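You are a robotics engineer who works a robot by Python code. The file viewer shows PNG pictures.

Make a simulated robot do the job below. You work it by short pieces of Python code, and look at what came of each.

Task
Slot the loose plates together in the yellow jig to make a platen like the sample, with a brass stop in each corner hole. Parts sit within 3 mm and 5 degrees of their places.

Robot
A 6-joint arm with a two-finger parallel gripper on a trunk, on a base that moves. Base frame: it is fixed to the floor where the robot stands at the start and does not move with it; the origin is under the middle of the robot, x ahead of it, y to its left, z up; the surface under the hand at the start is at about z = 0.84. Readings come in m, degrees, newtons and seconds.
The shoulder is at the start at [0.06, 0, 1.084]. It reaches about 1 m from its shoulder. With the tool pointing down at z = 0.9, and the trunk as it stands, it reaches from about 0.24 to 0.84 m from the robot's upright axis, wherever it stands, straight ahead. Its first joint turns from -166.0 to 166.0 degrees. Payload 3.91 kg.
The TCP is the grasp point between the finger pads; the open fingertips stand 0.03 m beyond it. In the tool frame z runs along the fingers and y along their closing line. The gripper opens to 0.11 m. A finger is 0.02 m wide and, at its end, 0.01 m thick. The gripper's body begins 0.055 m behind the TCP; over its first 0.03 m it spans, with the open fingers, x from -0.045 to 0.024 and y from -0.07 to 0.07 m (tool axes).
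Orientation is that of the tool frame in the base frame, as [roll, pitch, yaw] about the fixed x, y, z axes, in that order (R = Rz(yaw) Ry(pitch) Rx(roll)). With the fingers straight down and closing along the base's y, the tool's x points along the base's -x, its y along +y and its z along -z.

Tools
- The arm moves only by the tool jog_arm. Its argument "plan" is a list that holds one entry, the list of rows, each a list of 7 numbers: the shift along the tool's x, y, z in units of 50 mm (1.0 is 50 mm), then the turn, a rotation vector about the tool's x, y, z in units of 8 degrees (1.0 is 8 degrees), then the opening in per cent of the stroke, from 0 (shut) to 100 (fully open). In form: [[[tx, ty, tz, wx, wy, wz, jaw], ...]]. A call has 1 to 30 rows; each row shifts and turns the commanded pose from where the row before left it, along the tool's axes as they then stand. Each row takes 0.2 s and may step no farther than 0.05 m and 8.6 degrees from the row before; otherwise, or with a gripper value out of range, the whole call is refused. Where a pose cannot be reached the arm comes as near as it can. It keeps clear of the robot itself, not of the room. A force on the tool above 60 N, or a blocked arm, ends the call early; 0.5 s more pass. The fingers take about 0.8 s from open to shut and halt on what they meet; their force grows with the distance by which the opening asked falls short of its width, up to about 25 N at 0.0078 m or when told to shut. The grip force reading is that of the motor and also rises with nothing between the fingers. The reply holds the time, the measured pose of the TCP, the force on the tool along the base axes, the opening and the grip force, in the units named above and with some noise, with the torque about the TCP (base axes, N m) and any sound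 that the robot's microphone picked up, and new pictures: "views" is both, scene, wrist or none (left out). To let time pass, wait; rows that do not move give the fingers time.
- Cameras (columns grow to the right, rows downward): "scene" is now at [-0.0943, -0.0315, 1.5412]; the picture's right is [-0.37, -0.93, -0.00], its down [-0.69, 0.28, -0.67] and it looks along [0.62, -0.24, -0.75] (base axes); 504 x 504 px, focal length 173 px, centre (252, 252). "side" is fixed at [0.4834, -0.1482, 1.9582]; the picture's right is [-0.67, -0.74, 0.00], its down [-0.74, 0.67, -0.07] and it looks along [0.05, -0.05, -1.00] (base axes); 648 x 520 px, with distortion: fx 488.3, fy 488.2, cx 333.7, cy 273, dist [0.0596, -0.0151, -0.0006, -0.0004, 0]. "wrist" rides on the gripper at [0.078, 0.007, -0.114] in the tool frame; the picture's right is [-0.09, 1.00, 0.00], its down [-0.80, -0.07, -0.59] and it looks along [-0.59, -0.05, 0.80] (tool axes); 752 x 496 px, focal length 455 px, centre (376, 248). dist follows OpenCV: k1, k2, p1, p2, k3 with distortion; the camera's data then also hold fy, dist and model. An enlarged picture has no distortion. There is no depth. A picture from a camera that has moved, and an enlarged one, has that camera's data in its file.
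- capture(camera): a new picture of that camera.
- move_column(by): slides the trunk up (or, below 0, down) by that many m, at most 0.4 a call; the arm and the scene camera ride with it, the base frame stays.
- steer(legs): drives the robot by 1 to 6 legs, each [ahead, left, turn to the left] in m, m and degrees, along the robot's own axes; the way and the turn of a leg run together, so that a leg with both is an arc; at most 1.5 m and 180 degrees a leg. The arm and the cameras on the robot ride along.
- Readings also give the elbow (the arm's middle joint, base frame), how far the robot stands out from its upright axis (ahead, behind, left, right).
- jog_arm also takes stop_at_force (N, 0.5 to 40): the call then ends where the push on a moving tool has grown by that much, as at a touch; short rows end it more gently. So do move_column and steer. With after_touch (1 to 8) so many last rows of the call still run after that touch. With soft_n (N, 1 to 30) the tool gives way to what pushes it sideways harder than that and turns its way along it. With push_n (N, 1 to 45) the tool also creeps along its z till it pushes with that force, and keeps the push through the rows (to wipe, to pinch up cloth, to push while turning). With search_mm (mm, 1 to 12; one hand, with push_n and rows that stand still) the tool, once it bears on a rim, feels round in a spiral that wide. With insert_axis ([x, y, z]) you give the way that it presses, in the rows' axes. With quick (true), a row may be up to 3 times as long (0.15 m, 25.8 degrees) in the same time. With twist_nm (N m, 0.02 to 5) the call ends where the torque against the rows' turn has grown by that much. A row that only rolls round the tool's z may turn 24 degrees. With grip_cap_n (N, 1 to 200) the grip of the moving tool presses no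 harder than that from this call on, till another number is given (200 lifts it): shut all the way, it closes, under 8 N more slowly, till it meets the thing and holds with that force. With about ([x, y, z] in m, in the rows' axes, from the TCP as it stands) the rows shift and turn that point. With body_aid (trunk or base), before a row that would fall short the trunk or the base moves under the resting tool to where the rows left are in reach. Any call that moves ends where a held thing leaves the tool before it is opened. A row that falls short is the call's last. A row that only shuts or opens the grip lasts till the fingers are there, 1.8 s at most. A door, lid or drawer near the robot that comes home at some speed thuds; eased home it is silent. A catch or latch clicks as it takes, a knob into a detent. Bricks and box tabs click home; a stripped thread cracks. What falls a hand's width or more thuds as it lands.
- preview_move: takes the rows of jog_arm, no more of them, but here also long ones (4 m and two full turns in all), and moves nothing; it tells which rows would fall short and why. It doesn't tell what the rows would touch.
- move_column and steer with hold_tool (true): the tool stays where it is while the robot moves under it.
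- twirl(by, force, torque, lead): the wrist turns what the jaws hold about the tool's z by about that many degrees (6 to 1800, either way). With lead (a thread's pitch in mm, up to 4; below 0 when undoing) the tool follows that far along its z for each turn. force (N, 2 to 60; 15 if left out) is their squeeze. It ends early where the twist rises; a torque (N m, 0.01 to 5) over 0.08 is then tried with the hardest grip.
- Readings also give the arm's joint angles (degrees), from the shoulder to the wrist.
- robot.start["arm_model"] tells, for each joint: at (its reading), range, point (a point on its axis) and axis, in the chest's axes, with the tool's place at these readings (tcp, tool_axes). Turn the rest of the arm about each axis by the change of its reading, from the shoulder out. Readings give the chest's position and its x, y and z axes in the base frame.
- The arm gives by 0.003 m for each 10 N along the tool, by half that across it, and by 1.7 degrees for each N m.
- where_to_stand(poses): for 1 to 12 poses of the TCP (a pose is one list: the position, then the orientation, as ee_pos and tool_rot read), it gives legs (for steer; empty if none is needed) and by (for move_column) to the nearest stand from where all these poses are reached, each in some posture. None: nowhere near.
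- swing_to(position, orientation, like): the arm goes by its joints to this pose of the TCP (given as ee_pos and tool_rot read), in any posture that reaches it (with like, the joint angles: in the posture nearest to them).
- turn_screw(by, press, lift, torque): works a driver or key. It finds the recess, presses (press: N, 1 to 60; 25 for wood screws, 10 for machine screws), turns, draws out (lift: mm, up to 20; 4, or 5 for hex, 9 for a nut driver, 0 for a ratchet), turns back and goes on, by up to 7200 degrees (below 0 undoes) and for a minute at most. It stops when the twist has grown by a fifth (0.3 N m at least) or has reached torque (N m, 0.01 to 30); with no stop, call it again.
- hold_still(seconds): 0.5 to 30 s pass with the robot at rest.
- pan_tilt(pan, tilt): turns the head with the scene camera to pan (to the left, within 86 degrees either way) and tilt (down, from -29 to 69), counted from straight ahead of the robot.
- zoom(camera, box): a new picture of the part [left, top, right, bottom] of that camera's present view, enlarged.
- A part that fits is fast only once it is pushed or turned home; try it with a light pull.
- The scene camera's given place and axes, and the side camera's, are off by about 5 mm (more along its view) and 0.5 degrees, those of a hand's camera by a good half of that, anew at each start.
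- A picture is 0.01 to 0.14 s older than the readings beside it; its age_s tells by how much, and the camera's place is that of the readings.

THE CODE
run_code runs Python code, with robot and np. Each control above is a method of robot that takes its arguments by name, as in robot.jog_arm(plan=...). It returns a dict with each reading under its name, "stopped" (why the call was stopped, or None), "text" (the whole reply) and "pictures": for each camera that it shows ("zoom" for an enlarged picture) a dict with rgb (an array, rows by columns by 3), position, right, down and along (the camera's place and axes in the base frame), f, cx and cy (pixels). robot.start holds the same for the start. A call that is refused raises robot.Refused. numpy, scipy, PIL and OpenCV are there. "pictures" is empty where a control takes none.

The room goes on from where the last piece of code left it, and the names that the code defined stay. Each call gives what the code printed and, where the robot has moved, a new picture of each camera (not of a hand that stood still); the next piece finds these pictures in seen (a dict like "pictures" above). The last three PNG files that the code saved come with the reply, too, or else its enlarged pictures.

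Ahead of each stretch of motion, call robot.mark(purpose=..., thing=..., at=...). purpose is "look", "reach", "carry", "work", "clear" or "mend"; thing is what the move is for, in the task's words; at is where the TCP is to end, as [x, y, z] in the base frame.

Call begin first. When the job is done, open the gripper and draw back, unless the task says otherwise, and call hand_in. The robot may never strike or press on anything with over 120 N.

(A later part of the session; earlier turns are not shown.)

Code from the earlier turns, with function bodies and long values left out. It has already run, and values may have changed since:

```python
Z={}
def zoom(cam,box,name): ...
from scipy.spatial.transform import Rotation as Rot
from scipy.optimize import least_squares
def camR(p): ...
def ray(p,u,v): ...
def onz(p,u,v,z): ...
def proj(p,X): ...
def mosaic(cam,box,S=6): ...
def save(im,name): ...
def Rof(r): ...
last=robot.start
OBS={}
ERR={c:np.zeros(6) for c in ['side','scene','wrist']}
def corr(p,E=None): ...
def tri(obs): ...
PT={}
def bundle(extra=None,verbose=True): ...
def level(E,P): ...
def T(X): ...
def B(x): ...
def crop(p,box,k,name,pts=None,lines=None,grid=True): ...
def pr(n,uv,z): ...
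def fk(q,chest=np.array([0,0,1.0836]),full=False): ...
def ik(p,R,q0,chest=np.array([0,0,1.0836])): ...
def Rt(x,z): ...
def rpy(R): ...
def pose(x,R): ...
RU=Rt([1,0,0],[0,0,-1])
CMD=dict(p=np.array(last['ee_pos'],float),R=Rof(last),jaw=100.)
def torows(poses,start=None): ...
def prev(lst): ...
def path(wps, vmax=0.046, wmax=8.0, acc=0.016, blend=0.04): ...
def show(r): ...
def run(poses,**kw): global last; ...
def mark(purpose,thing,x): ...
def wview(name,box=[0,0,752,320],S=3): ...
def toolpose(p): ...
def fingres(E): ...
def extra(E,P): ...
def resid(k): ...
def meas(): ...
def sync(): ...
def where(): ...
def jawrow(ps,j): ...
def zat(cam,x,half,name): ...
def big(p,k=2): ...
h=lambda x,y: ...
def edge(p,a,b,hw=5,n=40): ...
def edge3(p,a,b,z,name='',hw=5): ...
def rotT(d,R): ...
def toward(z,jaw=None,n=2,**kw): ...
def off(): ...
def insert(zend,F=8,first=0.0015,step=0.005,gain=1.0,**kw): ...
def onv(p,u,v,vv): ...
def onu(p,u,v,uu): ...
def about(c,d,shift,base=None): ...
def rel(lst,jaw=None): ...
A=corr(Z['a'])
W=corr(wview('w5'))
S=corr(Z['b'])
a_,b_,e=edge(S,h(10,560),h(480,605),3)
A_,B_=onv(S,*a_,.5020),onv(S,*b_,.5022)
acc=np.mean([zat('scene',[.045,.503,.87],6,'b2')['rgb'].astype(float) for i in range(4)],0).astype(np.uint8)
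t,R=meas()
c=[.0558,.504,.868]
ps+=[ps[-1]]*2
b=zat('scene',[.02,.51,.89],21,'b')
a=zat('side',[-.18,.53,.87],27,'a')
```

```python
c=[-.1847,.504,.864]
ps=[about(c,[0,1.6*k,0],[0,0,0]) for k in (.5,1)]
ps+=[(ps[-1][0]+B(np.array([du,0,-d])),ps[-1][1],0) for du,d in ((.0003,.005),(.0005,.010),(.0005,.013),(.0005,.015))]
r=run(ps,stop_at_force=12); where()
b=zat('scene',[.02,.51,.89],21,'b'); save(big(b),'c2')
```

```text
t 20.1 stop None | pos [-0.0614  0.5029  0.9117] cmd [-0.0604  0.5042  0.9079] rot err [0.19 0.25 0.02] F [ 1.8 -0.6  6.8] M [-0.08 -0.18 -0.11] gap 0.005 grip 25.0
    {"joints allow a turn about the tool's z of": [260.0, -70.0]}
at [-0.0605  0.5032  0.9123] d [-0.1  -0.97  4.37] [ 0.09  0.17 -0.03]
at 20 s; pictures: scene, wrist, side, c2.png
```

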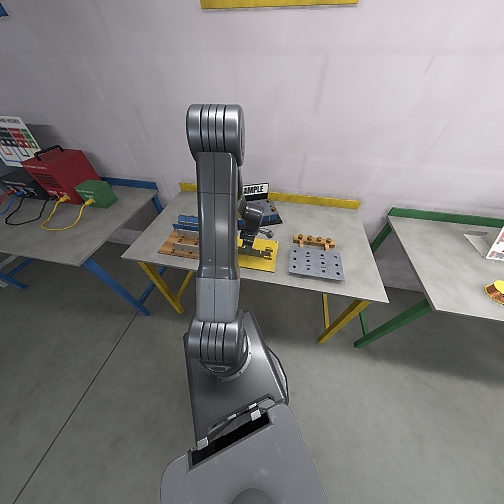

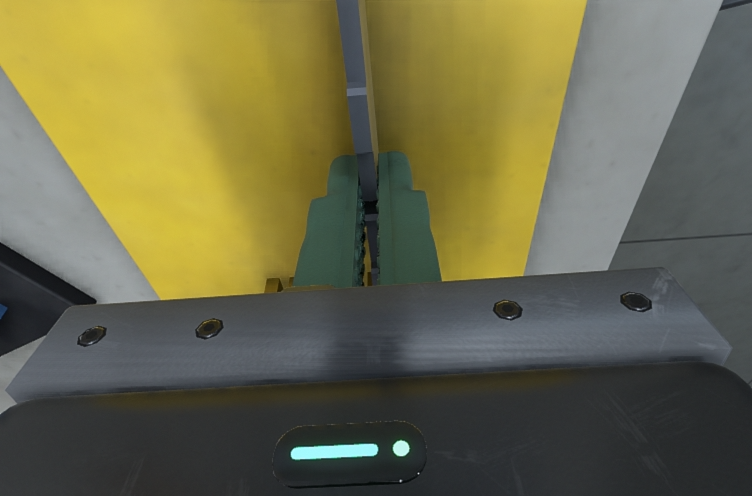

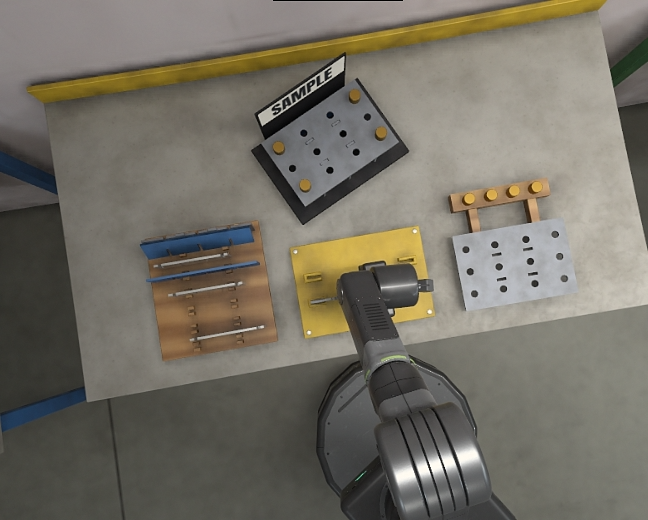

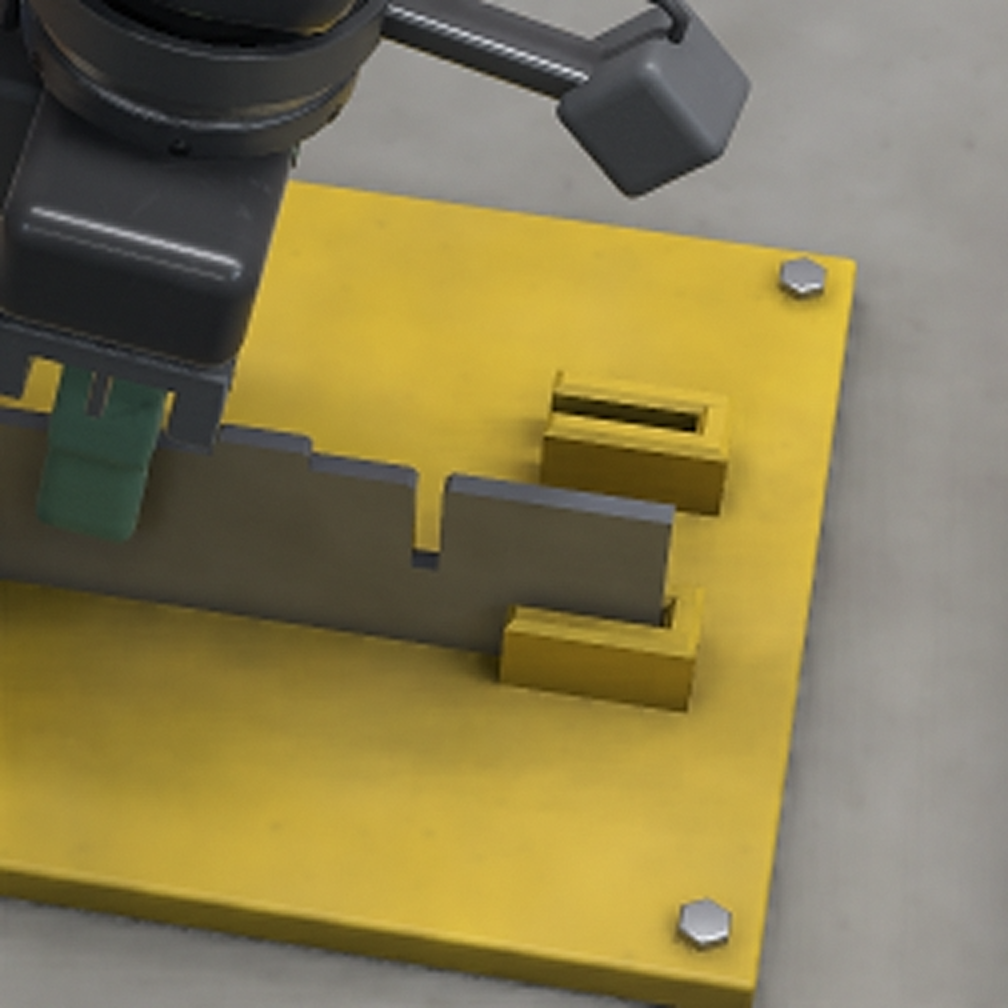

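```python
P=corr(Z['m_rack']); Q=corr(Z['s_rack2'])
print('B2 top front left',T(tri([(P,(68,216)),(Q,(234,74))])),'G2 top front left',T(tri([(P,(77,197)),(Q,(244,64))])))
pr('B2 top back L',(69,206),.891);pr('B2 bot front L',(122,298),.852);pr('G2 top back L',(75.5,184.5),.899);pr('G2 top front L',(77,197),.8995);pr('block back',(551,222),.863)
RUj=rotT([0,0,.12],RU)
RB=rotT([0,16,0],RUj)
x=[-.5365,.6845,.942]
t=T(CMD['p'])
ps=rel([(0,0,3.2)])+rel([(0,0,3.2)],22)
mark('clear','grey plate',t+[0,0,.05])
run(ps)
ps=path([(t+[.006,0,.06],None,22),([x[0]+.02,x[1]-.01,.975],RB,22),(x,RB,22)],blend=.03,acc=.012)
print(robot.preview_move(plan=[torows(ps+[(B(np.array([x[0],x[1],.905])),RB,22)])])['text'])
mark('reach','blue plate',[x[0],x[1],.906])
run(ps); where(); print(last['joint angles'])
p=wview('w6'); save(p['rgb'][:,500:1750],'c1')
```

```text
B2 top front left [-0.5315  0.6883  0.8935] G2 top front left [-0.5255  0.6937  0.8984]
B2 top back L [-0.5313  0.6925  0.891 ]
B2 bot front L [-0.5308  0.6619  0.852 ]
G2 top back L [-0.5249  0.6983  0.899 ]
G2 top front L [-0.5249  0.6936  0.8995]
block back [-0.3637  0.6616  0.863 ]
t 21.0 stop None | pos [-0.0619  0.5027  0.9094] cmd [-0.0604  0.5042  0.9111] rot err [0.1  0.25 0.03] F [ 0.4 -0.1 -0.4] M [-0.    0.02  0.01] gap 0.0238 grip 0.1
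    {"joints allow a turn about the tool's z of": [260.0, -80.0]}
every row is in reach
t 25.4 stop None | pos [-0.5388  0.6836  0.9423] cmd [-0.5365  0.6845  0.942 ] rot err [0.26 0.   0.12] F [0.2 0.1 0. ] M [ 0.02  0.   -0.01] gap 0.0238 grip 0.1
    {"joints allow a turn about the tool's z of": [220.0, -120.0]}
at [-0.5402  0.6842  0.9421] d [-3.73 -0.3   0.14] [0.12 0.05 0.  ]
[-7.4, 79.0, 0.0, 12.7, 12.3, 77.8, -51.6]
cam in tool [ 0.0765  0.0066 -0.1131]
at 25 s; pictures: scene, wrist, side, c1.png
```

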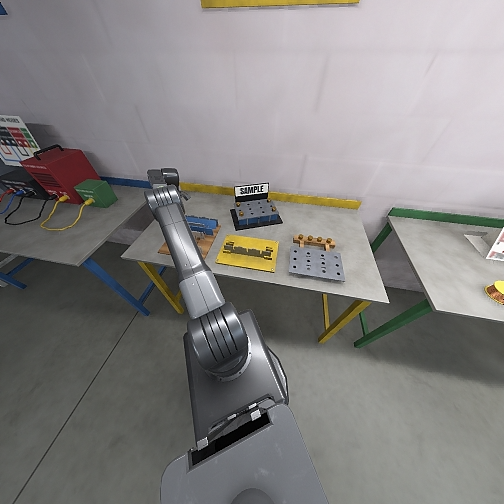

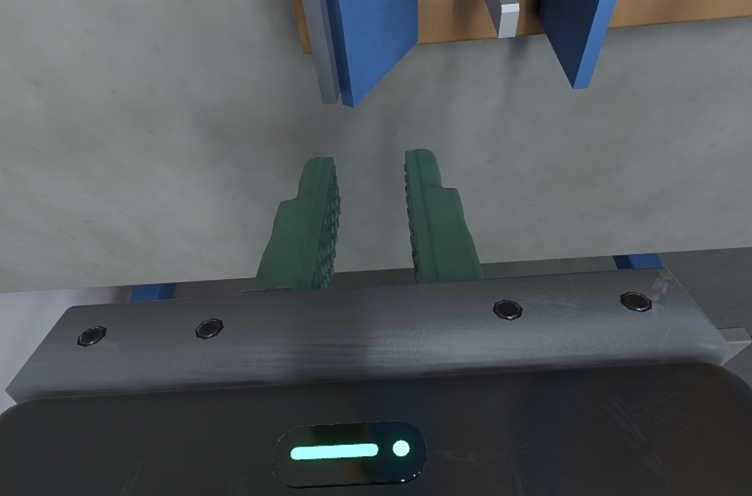

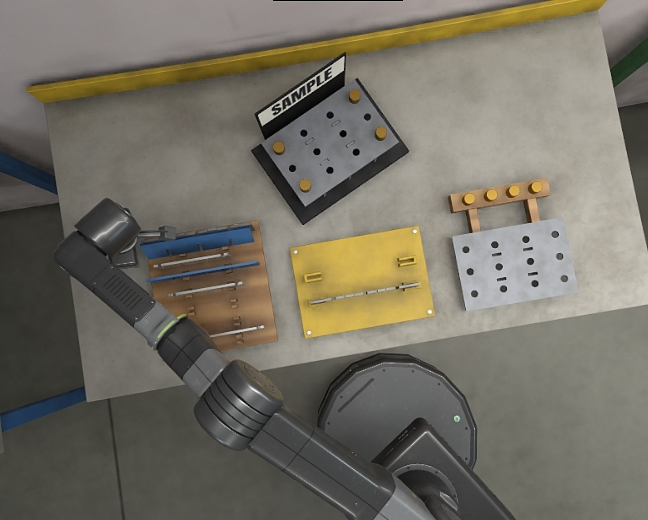

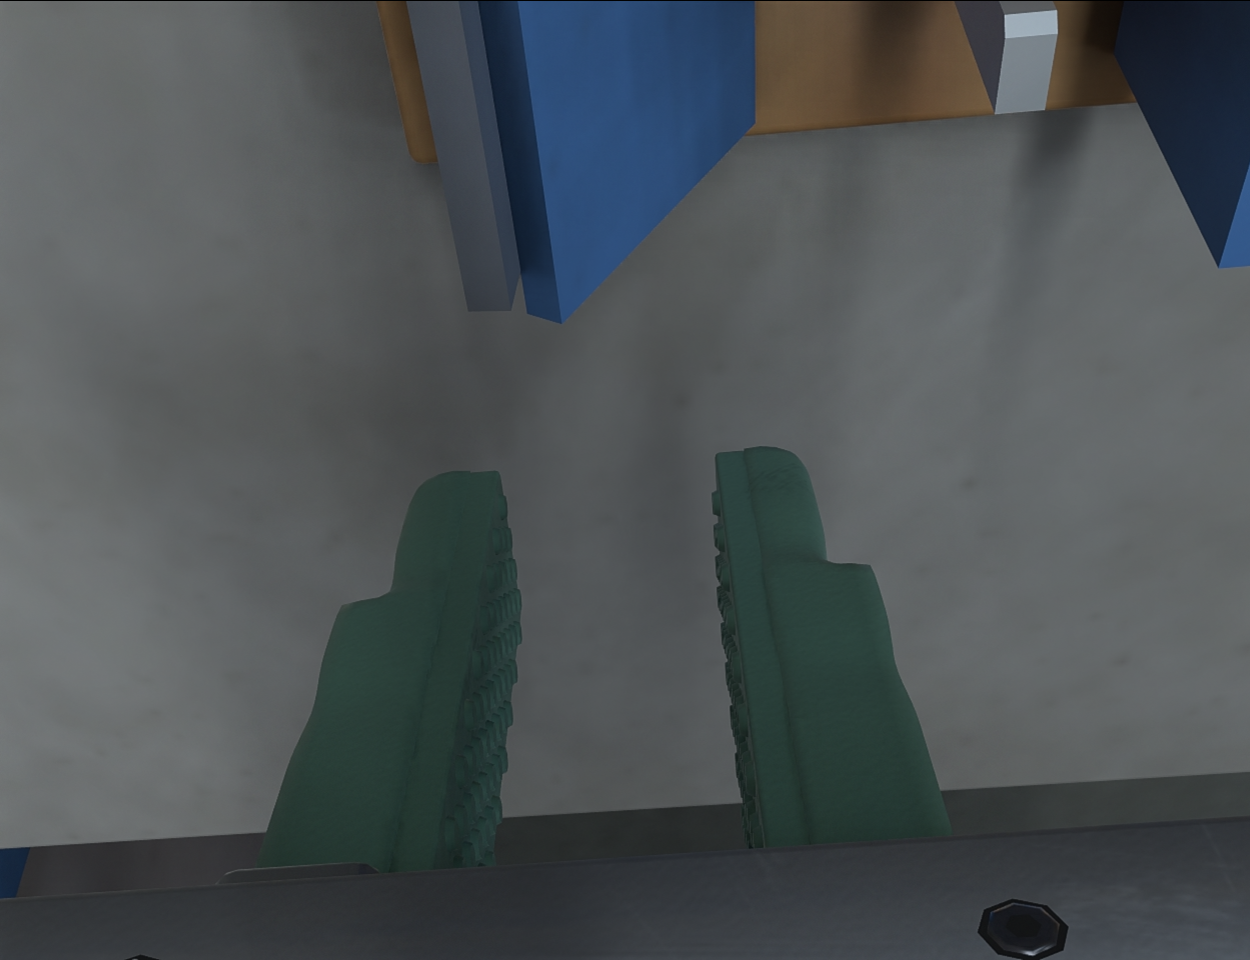

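```python
VE={}
for k in Z: Z[k]['name']=k
def corr(p,E=None,Vn=None):
    e=(E or ERR)[p['cam']]; R=camR(p)
    if Vn is not None: e=e+Vn
    R2=R@Rot.from_rotvec(e[3:]).as_matrix()
    q=dict(p); q['position']=np.array(p['position'])+R@e[:3]; q['right'],q['down'],q['along']=R2.T; return q
def bundle(extra=None,verbose=True):
    names=sorted({n for v in OBS.values() for n in v if sum(n in w for w in OBS.values())>1})
    X0=np.array([PT[n] if n in PT else tri([(corr(Z[k]),v[n]) for k,v in OBS.items() if n in v]) for n in names])
    cams=list(ERR); vs=[k for k in OBS if Z[k]['cam']!='side']; n0=18+6*len(vs)
    def res(x):
        E={c:x[6*i:6*i+6] for i,c in enumerate(cams)}; Vn=dict(zip(vs,x[18:n0].reshape(-1,6))); P=dict(zip(names,x[n0:].reshape(-1,3)))
        r=[]
        for k,v in OBS.items():
            ns=[n for n in v if n in P]
            if ns: r.append((proj(corr(Z[k],E,Vn.get(k)),np.array([P[n] for n in ns]))-np.array([v[n] for n in ns])).ravel())
        for c in cams: r.append(E[c]/((0.55 if c=='wrist' else 1)*np.array([.004,.004,.007,.006,.006,.006])))
        for k in vs: r.append(Vn[k]/np.array([.0003]*3+[.0005]*3))
        if extra: r.append(extra(E,P))
        return np.concatenate(r)
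    s=least_squares(res,np.r_[np.concatenate([ERR[c] for c in cams]),np.concatenate([VE.get(k,np.zeros(6)) for k in vs]),X0.ravel()],loss='soft_l1',f_scale=2,x_scale=0.001,max_nfev=15)
    for i,c in enumerate(cams): ERR[c]=s.x[6*i:6*i+6]
    VE.update(dict(zip(vs,s.x[18:n0].reshape(-1,6)))); PT.update(dict(zip(names,s.x[n0:].reshape(-1,3))))
    if verbose:
        print('rms',np.sqrt(np.mean(s.fun**2)),'max',abs(s.fun).max())
        for c in cams: print(c,(ERR[c][:3]*1000).round(2),np.degrees(ERR[c][3:]).round(3))
        for k in vs: print(k,(VE[k][:3]*1000).round(2),np.degrees(VE[k][3:]).round(3))
    return s
OBS['w6']=dict(B2tf=(1062,323),B2tb=(1027,313),B2bf=(1255,124),G2tb=(968,311),G2tf=(1011,310),W3L=(1521,112),B1tb=(1719,268))
OBS['m_rack'].update(B2tf=(68,216),B2tb=(69,206),B2bf=(122,298),G2tb=(75.5,184.5),G2tf=(77,197),B1tb=(104,417),W3L=(149,338))
OBS['s_rack2'].update(B2tf=(234,74),G2tf=(244,64),G2tb=(247,60.5),B1tb=(180,141.5))
s=bundle(extra); resid('w6')
Z['m_jig2']=mosaic('side',[280,215,445,345]); Z['m_jig2']['cam']='side'; save(Z['m_jig2'],'c1')
b=zat('scene',[-.064,.51,.88],33,'b'); save(big(b),'c2')
```

```text
rms 0.42810230469180044 max 1.9622174527431753
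side [-0.93 -0.66 -0.83] [-0.015  0.007  0.022]
scene [-2.41  2.8   3.59] [-0.353 -0.122 -0.229]
wrist [ 0.67  2.21 -4.18] [-0.115  0.233  0.007]
w0 [-0.01 -0.06  0.1 ] [ 0.003  0.003 -0.005]
s0 [0.03 0.01 0.01] [0.002 0.003 0.001]
s_rack2 [ 0.   -0.03 -0.  ] [0.002 0.004 0.006]
s_sample2 [-0.02  0.   -0.01] [-0.    -0.004 -0.002]
w1 [-0.49  0.34 -0.24] [-0.01  -0.011  0.004]
s1 [-0.02 -0.01  0.  ] [ 0.002 -0.005 -0.009]
w2 [0.45 0.01 0.23] [-0.001  0.009  0.002]
s3 [0.   0.05 0.01] [-0.008  0.001  0.002]
w6 [ 0.02 -0.21 -0.17] [ 0.006  0.003 -0.003]
w6 B2tf [-0.5311  0.6888  0.894 ] [ 0.1 -2.2]
w6 B2tb [-0.5314  0.6931  0.8908] [ 0.2 -2.4]
w6 B2bf [-0.5308  0.6623  0.8527] [ 0.4 -2.4]
w6 G2tb [-0.5253  0.699   0.8983] [ 0.1 -2.4]
w6 G2tf [-0.525   0.6939  0.8993] [-0.1 -2.4]
w6 W3L [-0.5067  0.6388  0.8991] [ 0.7 -3.2]
w6 B1tb [-0.5271  0.6135  0.8991] [ 1.1 -2.8]
at 25 s; pictures: c1.png, c2.png
```

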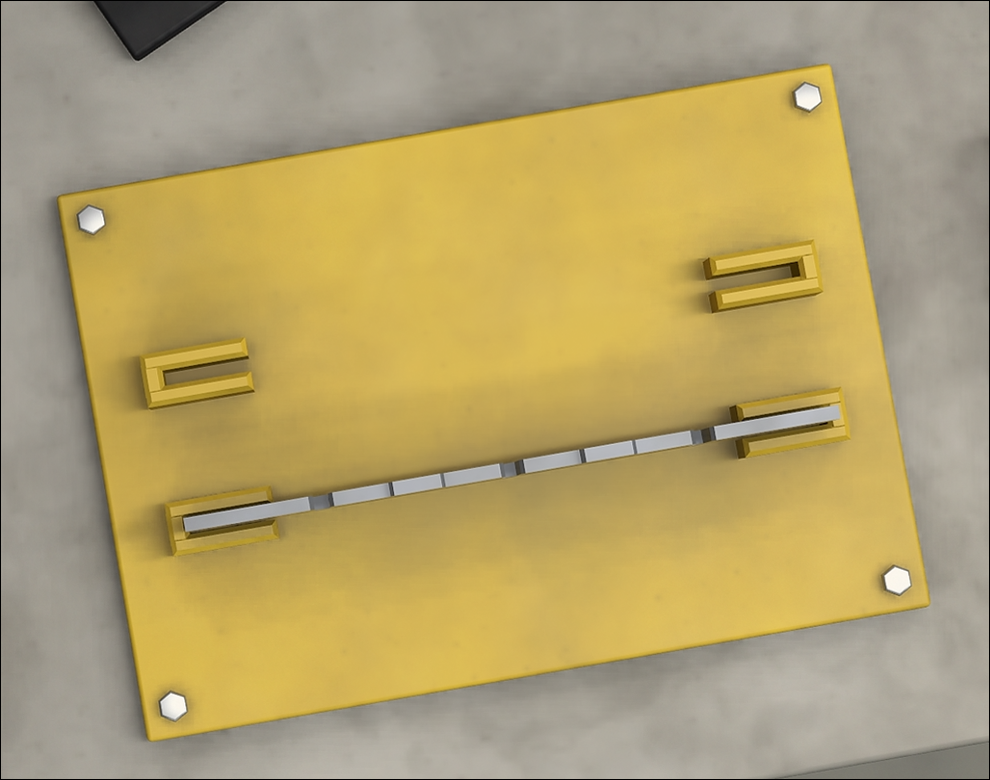

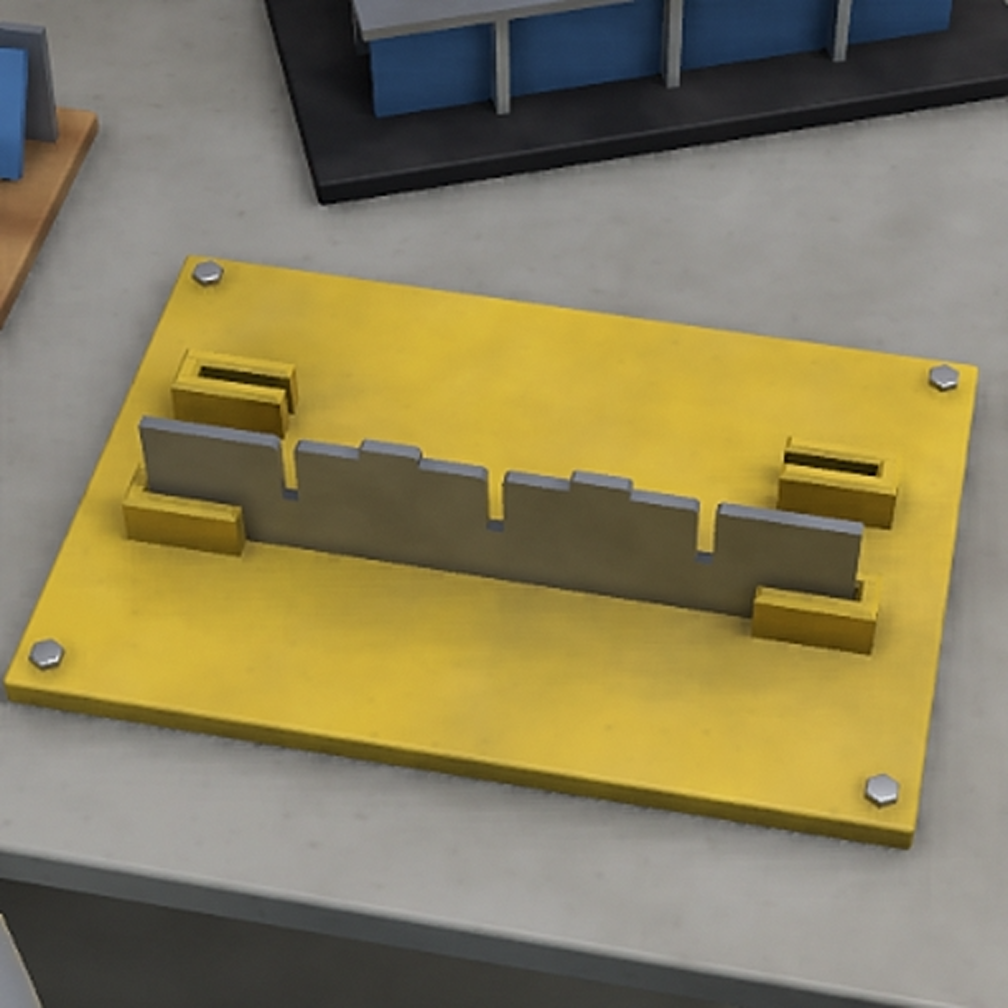

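```python
CMD['p']=CMD['p']+B(np.array([-3.2,-.5,.1])/1000)
ps=path([([-.5375,.6838,.907],RB,22),([-.5245,.6838,.906],RB,22)],vmax=.01,acc=.003,blend=.004)
r=run(ps,stop_at_force=12); where()
p=wview('w7'); save(p['rgb'][:,500:1750],'c1')
a=zat('side',[-.40,.67,.88],70,'a'); save(big(a),'c2')
```

```text
t 27.9 stop None | pos [-0.523   0.6805  0.9092] cmd [-0.5245  0.6838  0.906 ] rot err [0.54 0.1  0.04] F [-4.1  0.1  2.3] M [0.06 0.04 0.05] gap 0.0243 grip 0.5
    {"joints allow a turn about the tool's z of": [220.0, -110.0]}
at [-0.5244  0.6806  0.9083] d [ 0.12 -3.23  2.26] [0.34 0.16 0.06]
cam in tool [ 0.0768  0.0068 -0.1124]
at 28 s; pictures: scene, wrist, side, c1.png, c2.png
```

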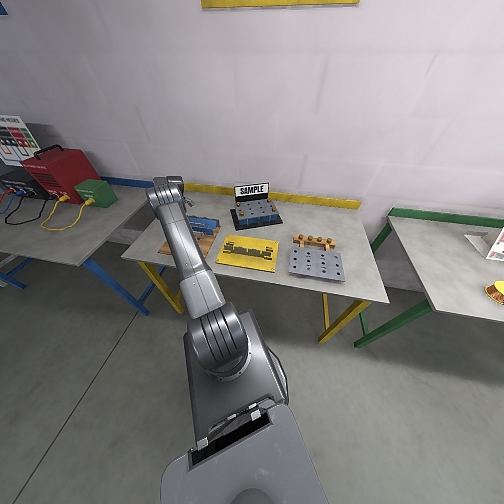

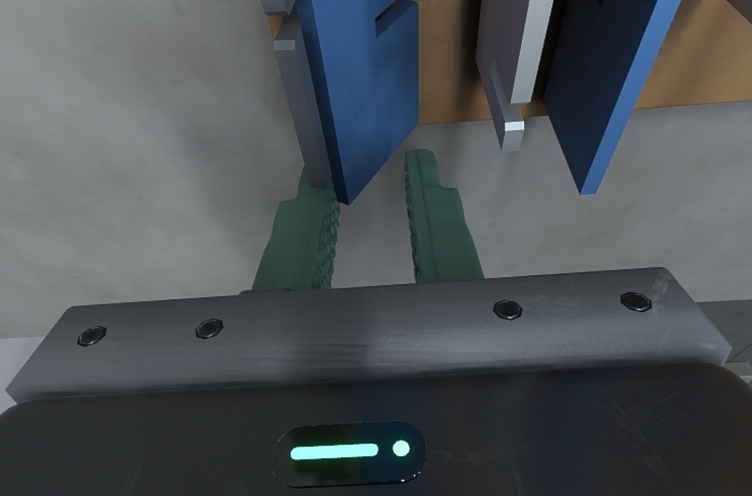

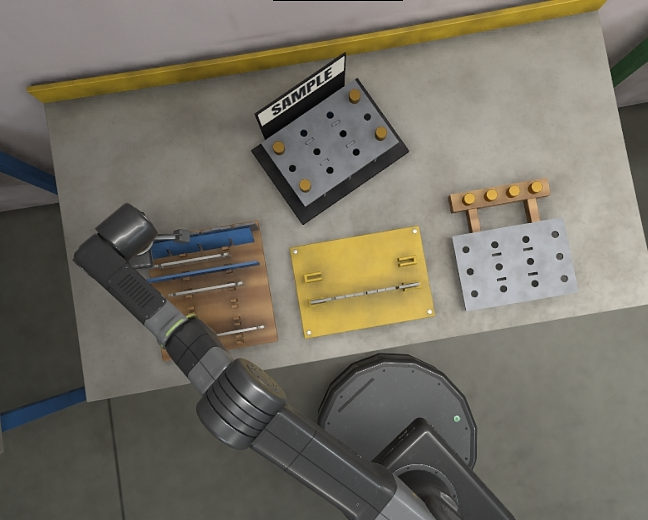

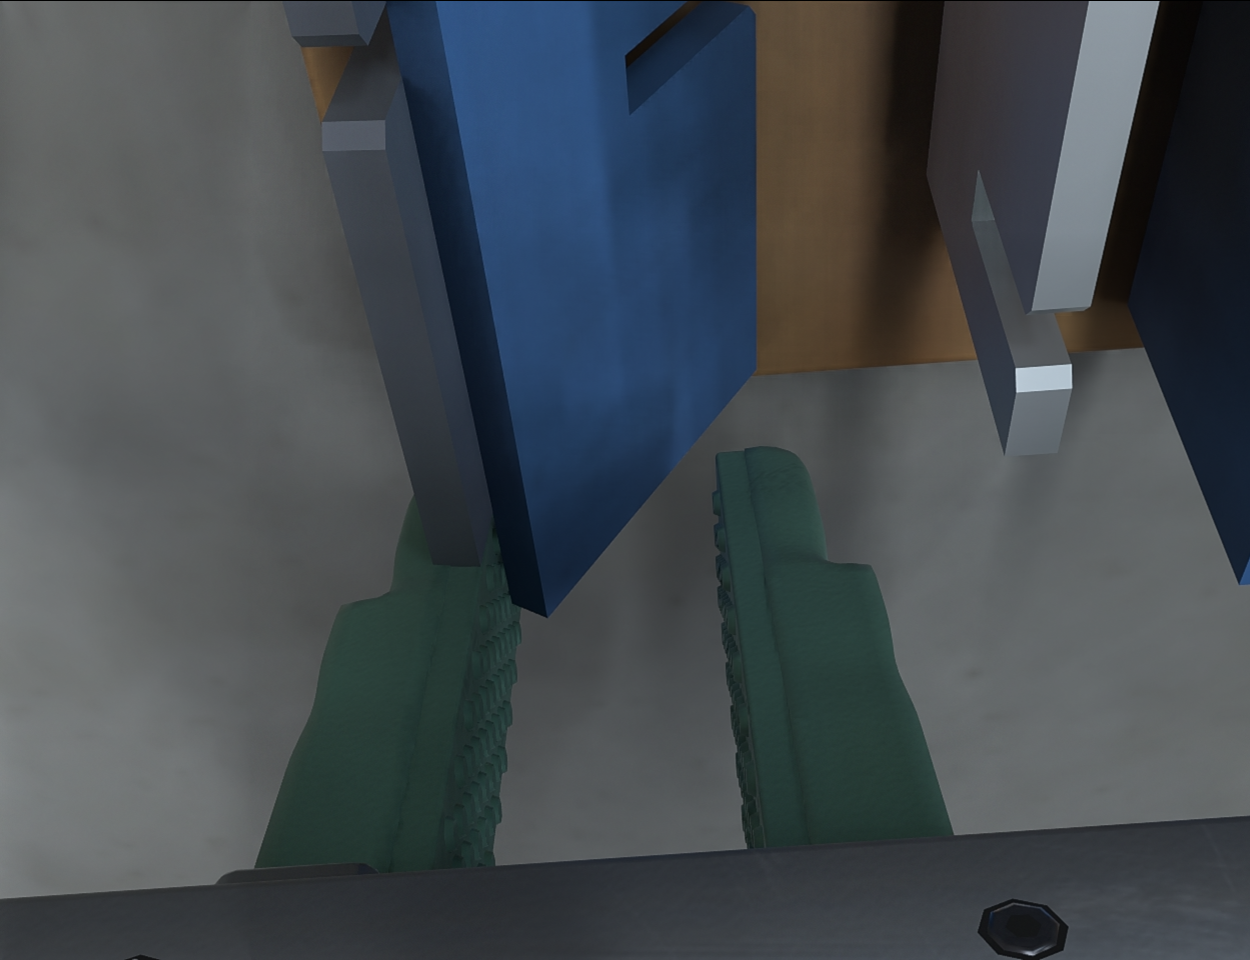

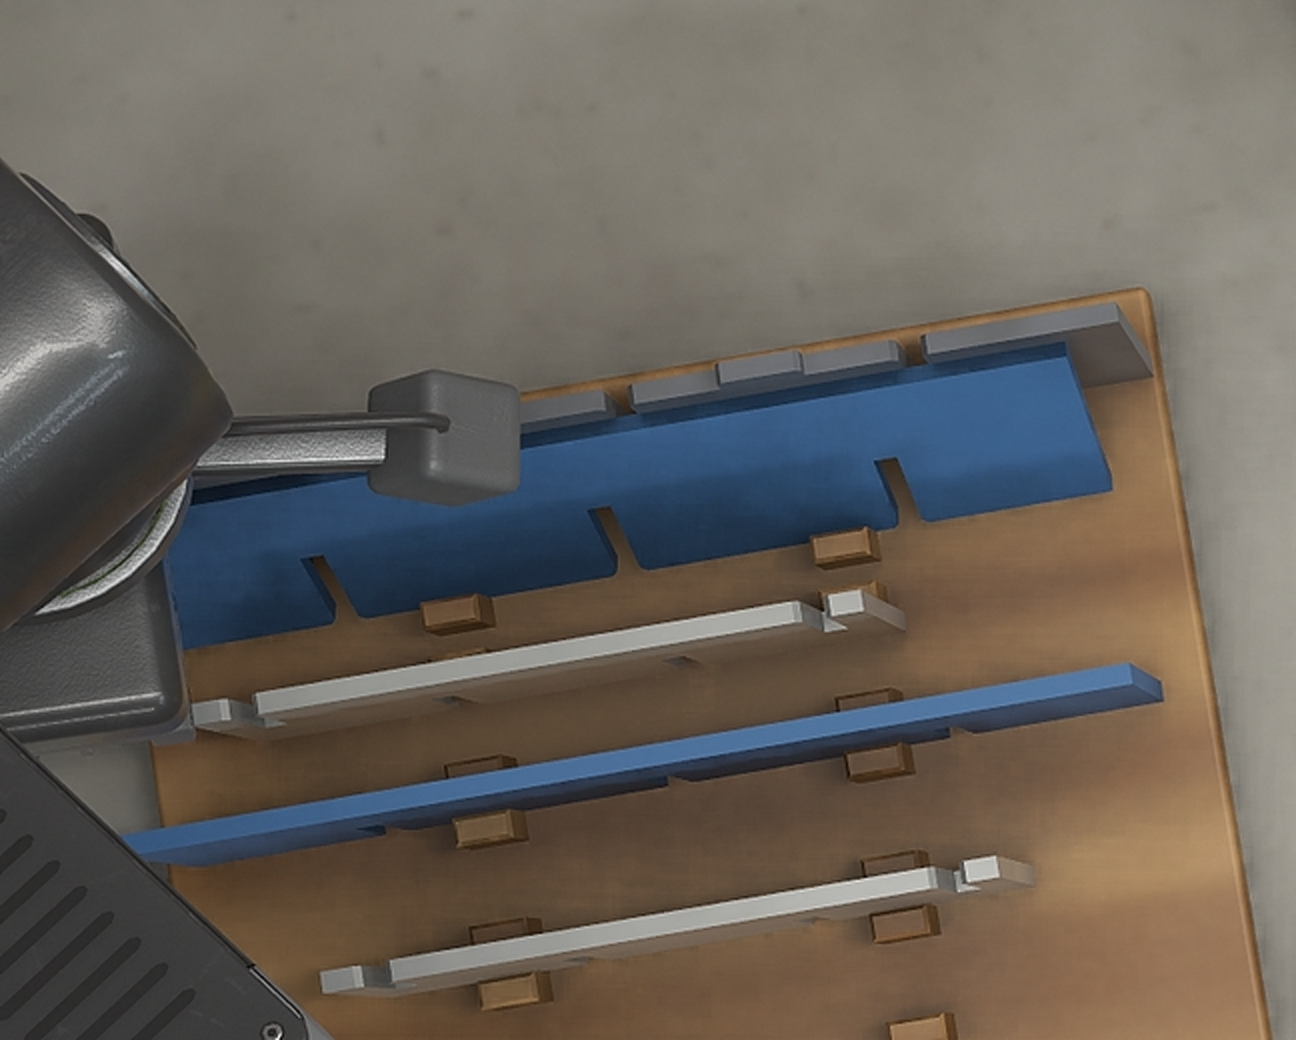

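```python
mark('work','blue plate',[-.526,.6655,.913])
r=run(rel([(-1,-1.5,1),(-1.3,-4.5,2.8),(-1.3,-8,4.5),(-1.3,-11.5,5.8),(-1.3,-14,6.5),(-1.3,-15,6.7)]),stop_at_force=12); where()
p=wview('w8'); save(p['rgb'][:,500:1750],'c1')
a=zat('side',[-.40,.67,.88],70,'a'); save(big(a),'c2')
```

```text
t 29.2 stop None | pos [-0.522   0.668   0.9139] cmd [-0.5258  0.6688  0.9127] rot err [0.26 0.   0.12] F [ 0.2 -0.5 -0.1] M [-0.01 -0.02  0.01] gap 0.0243 grip 0.4
    {"joints allow a turn about the tool's z of": [220.0, -110.0]}
at [-0.523   0.6668  0.9133] d [ 2.76 -1.97  0.56] [ 0.2  -0.05  0.01]
cam in tool [ 0.0768  0.0085 -0.1129]
at 29 s; pictures: scene, wrist, side, c1.png, c2.png
```

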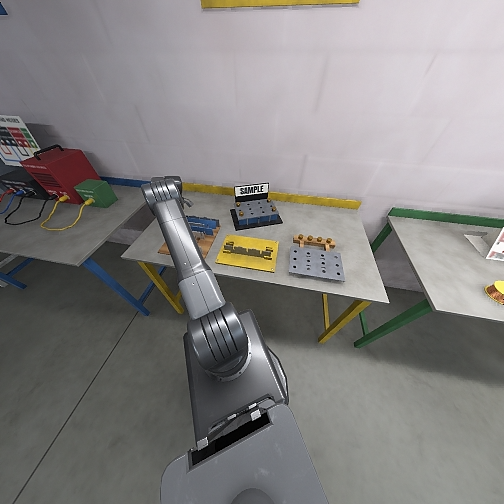

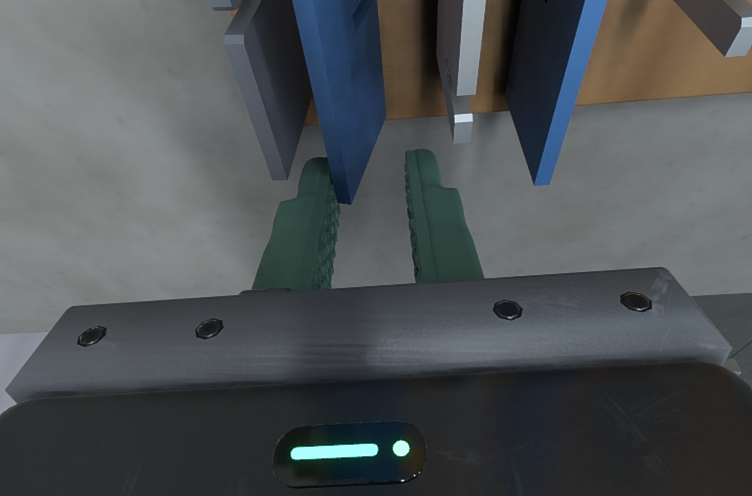

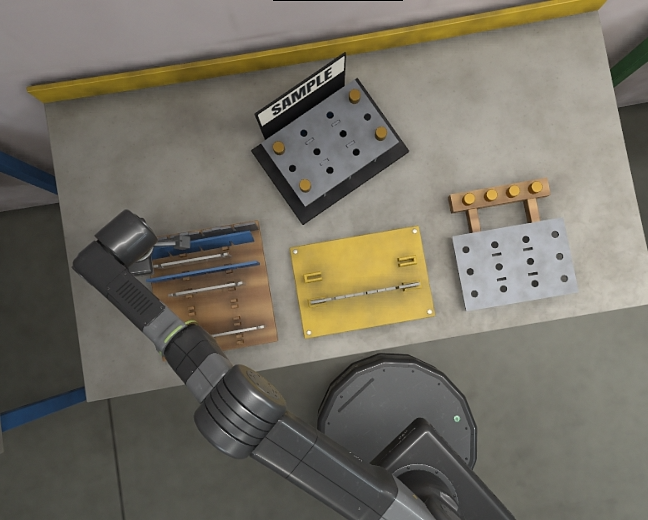

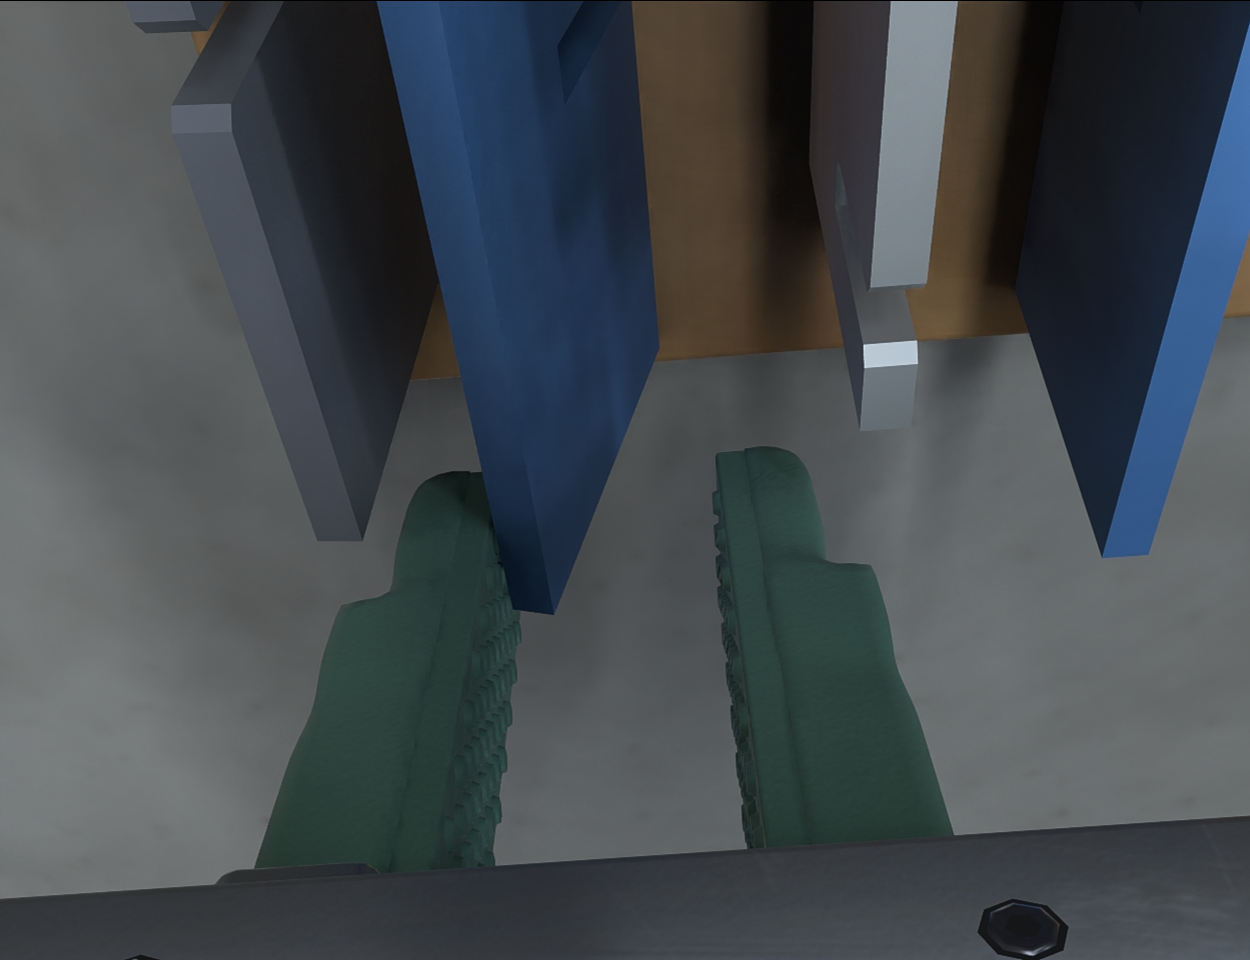

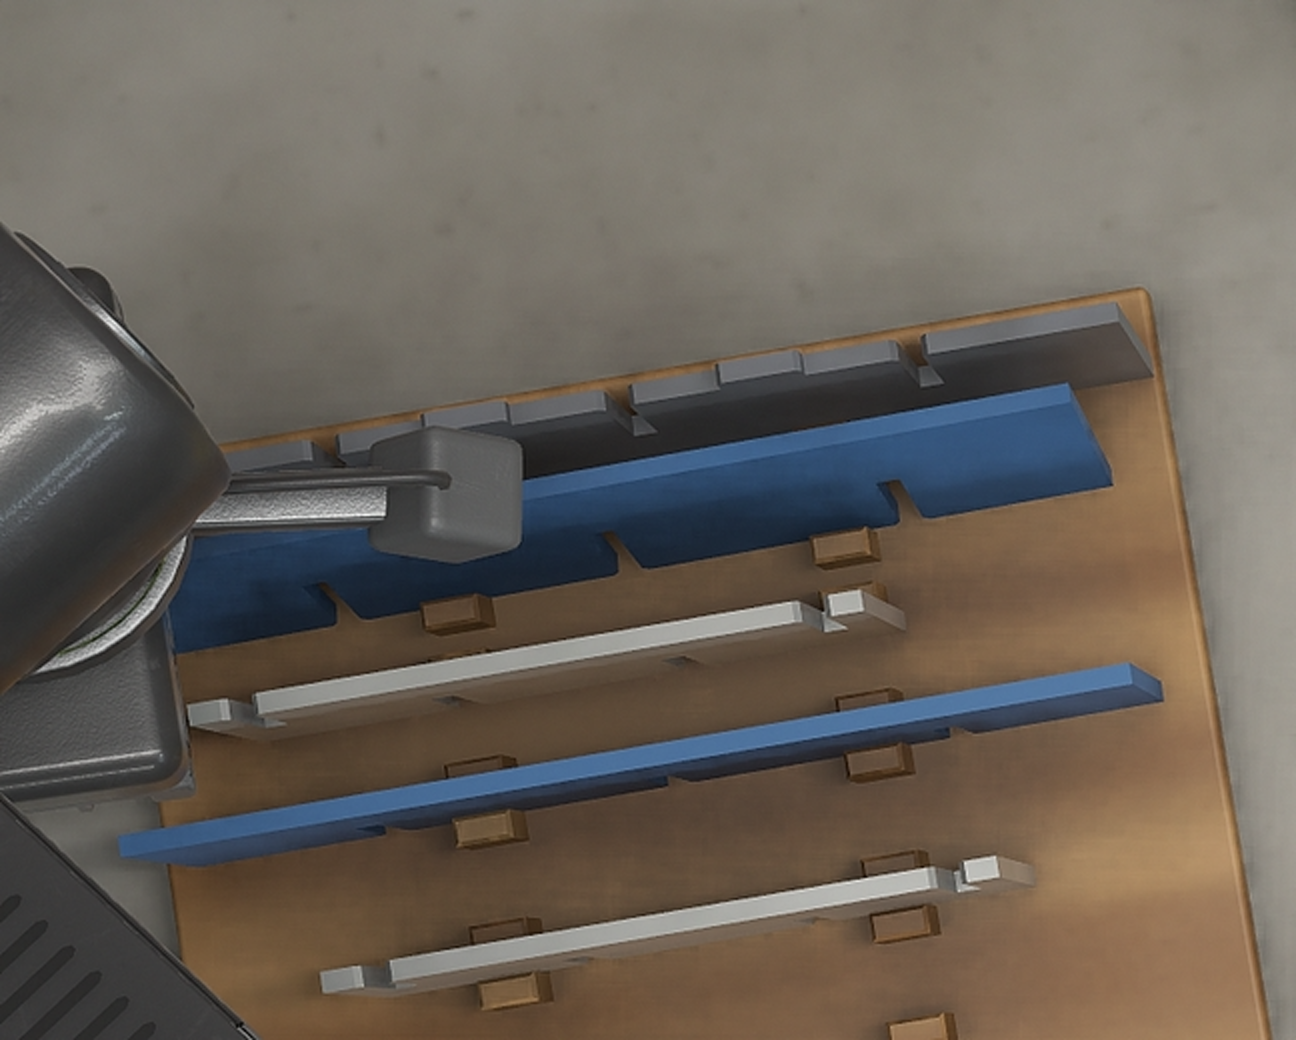

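```python
ps=rel([(0,-.8,.4)],18)+rel([(0,-1.6,.8)],14)+rel([(0,-1.7,.9)],11)+rel([(0,-1.7,.9)],0)*3
r=run(ps); where()
p=wview('w8'); save(p['rgb'][:,500:1750],'c1')
a=zat('side',[-.40,.67,.88],70,'a'); save(big(a),'c2')
```

```text
t 32.0 stop None | pos [-0.5235  0.6666  0.9143] cmd [-0.5258  0.6671  0.9136] rot err [ 0.16  0.3  -0.05] F [ 0.8 -0.5  0. ] M [-0.03  0.11 -0.06] gap 0.0048 grip 25.4
    {'mean force': [-0.26, 0.26, 0.11], "joints allow a turn about the tool's z of": [220.0, -110.0]}
at [-0.5239  0.6673  0.9149] d [1.86 0.24 1.31] [-0.03  0.26 -0.09]
cam in tool [ 0.077   0.0063 -0.1142]
at 32 s; pictures: scene, wrist, side, c1.png, c2.png
```

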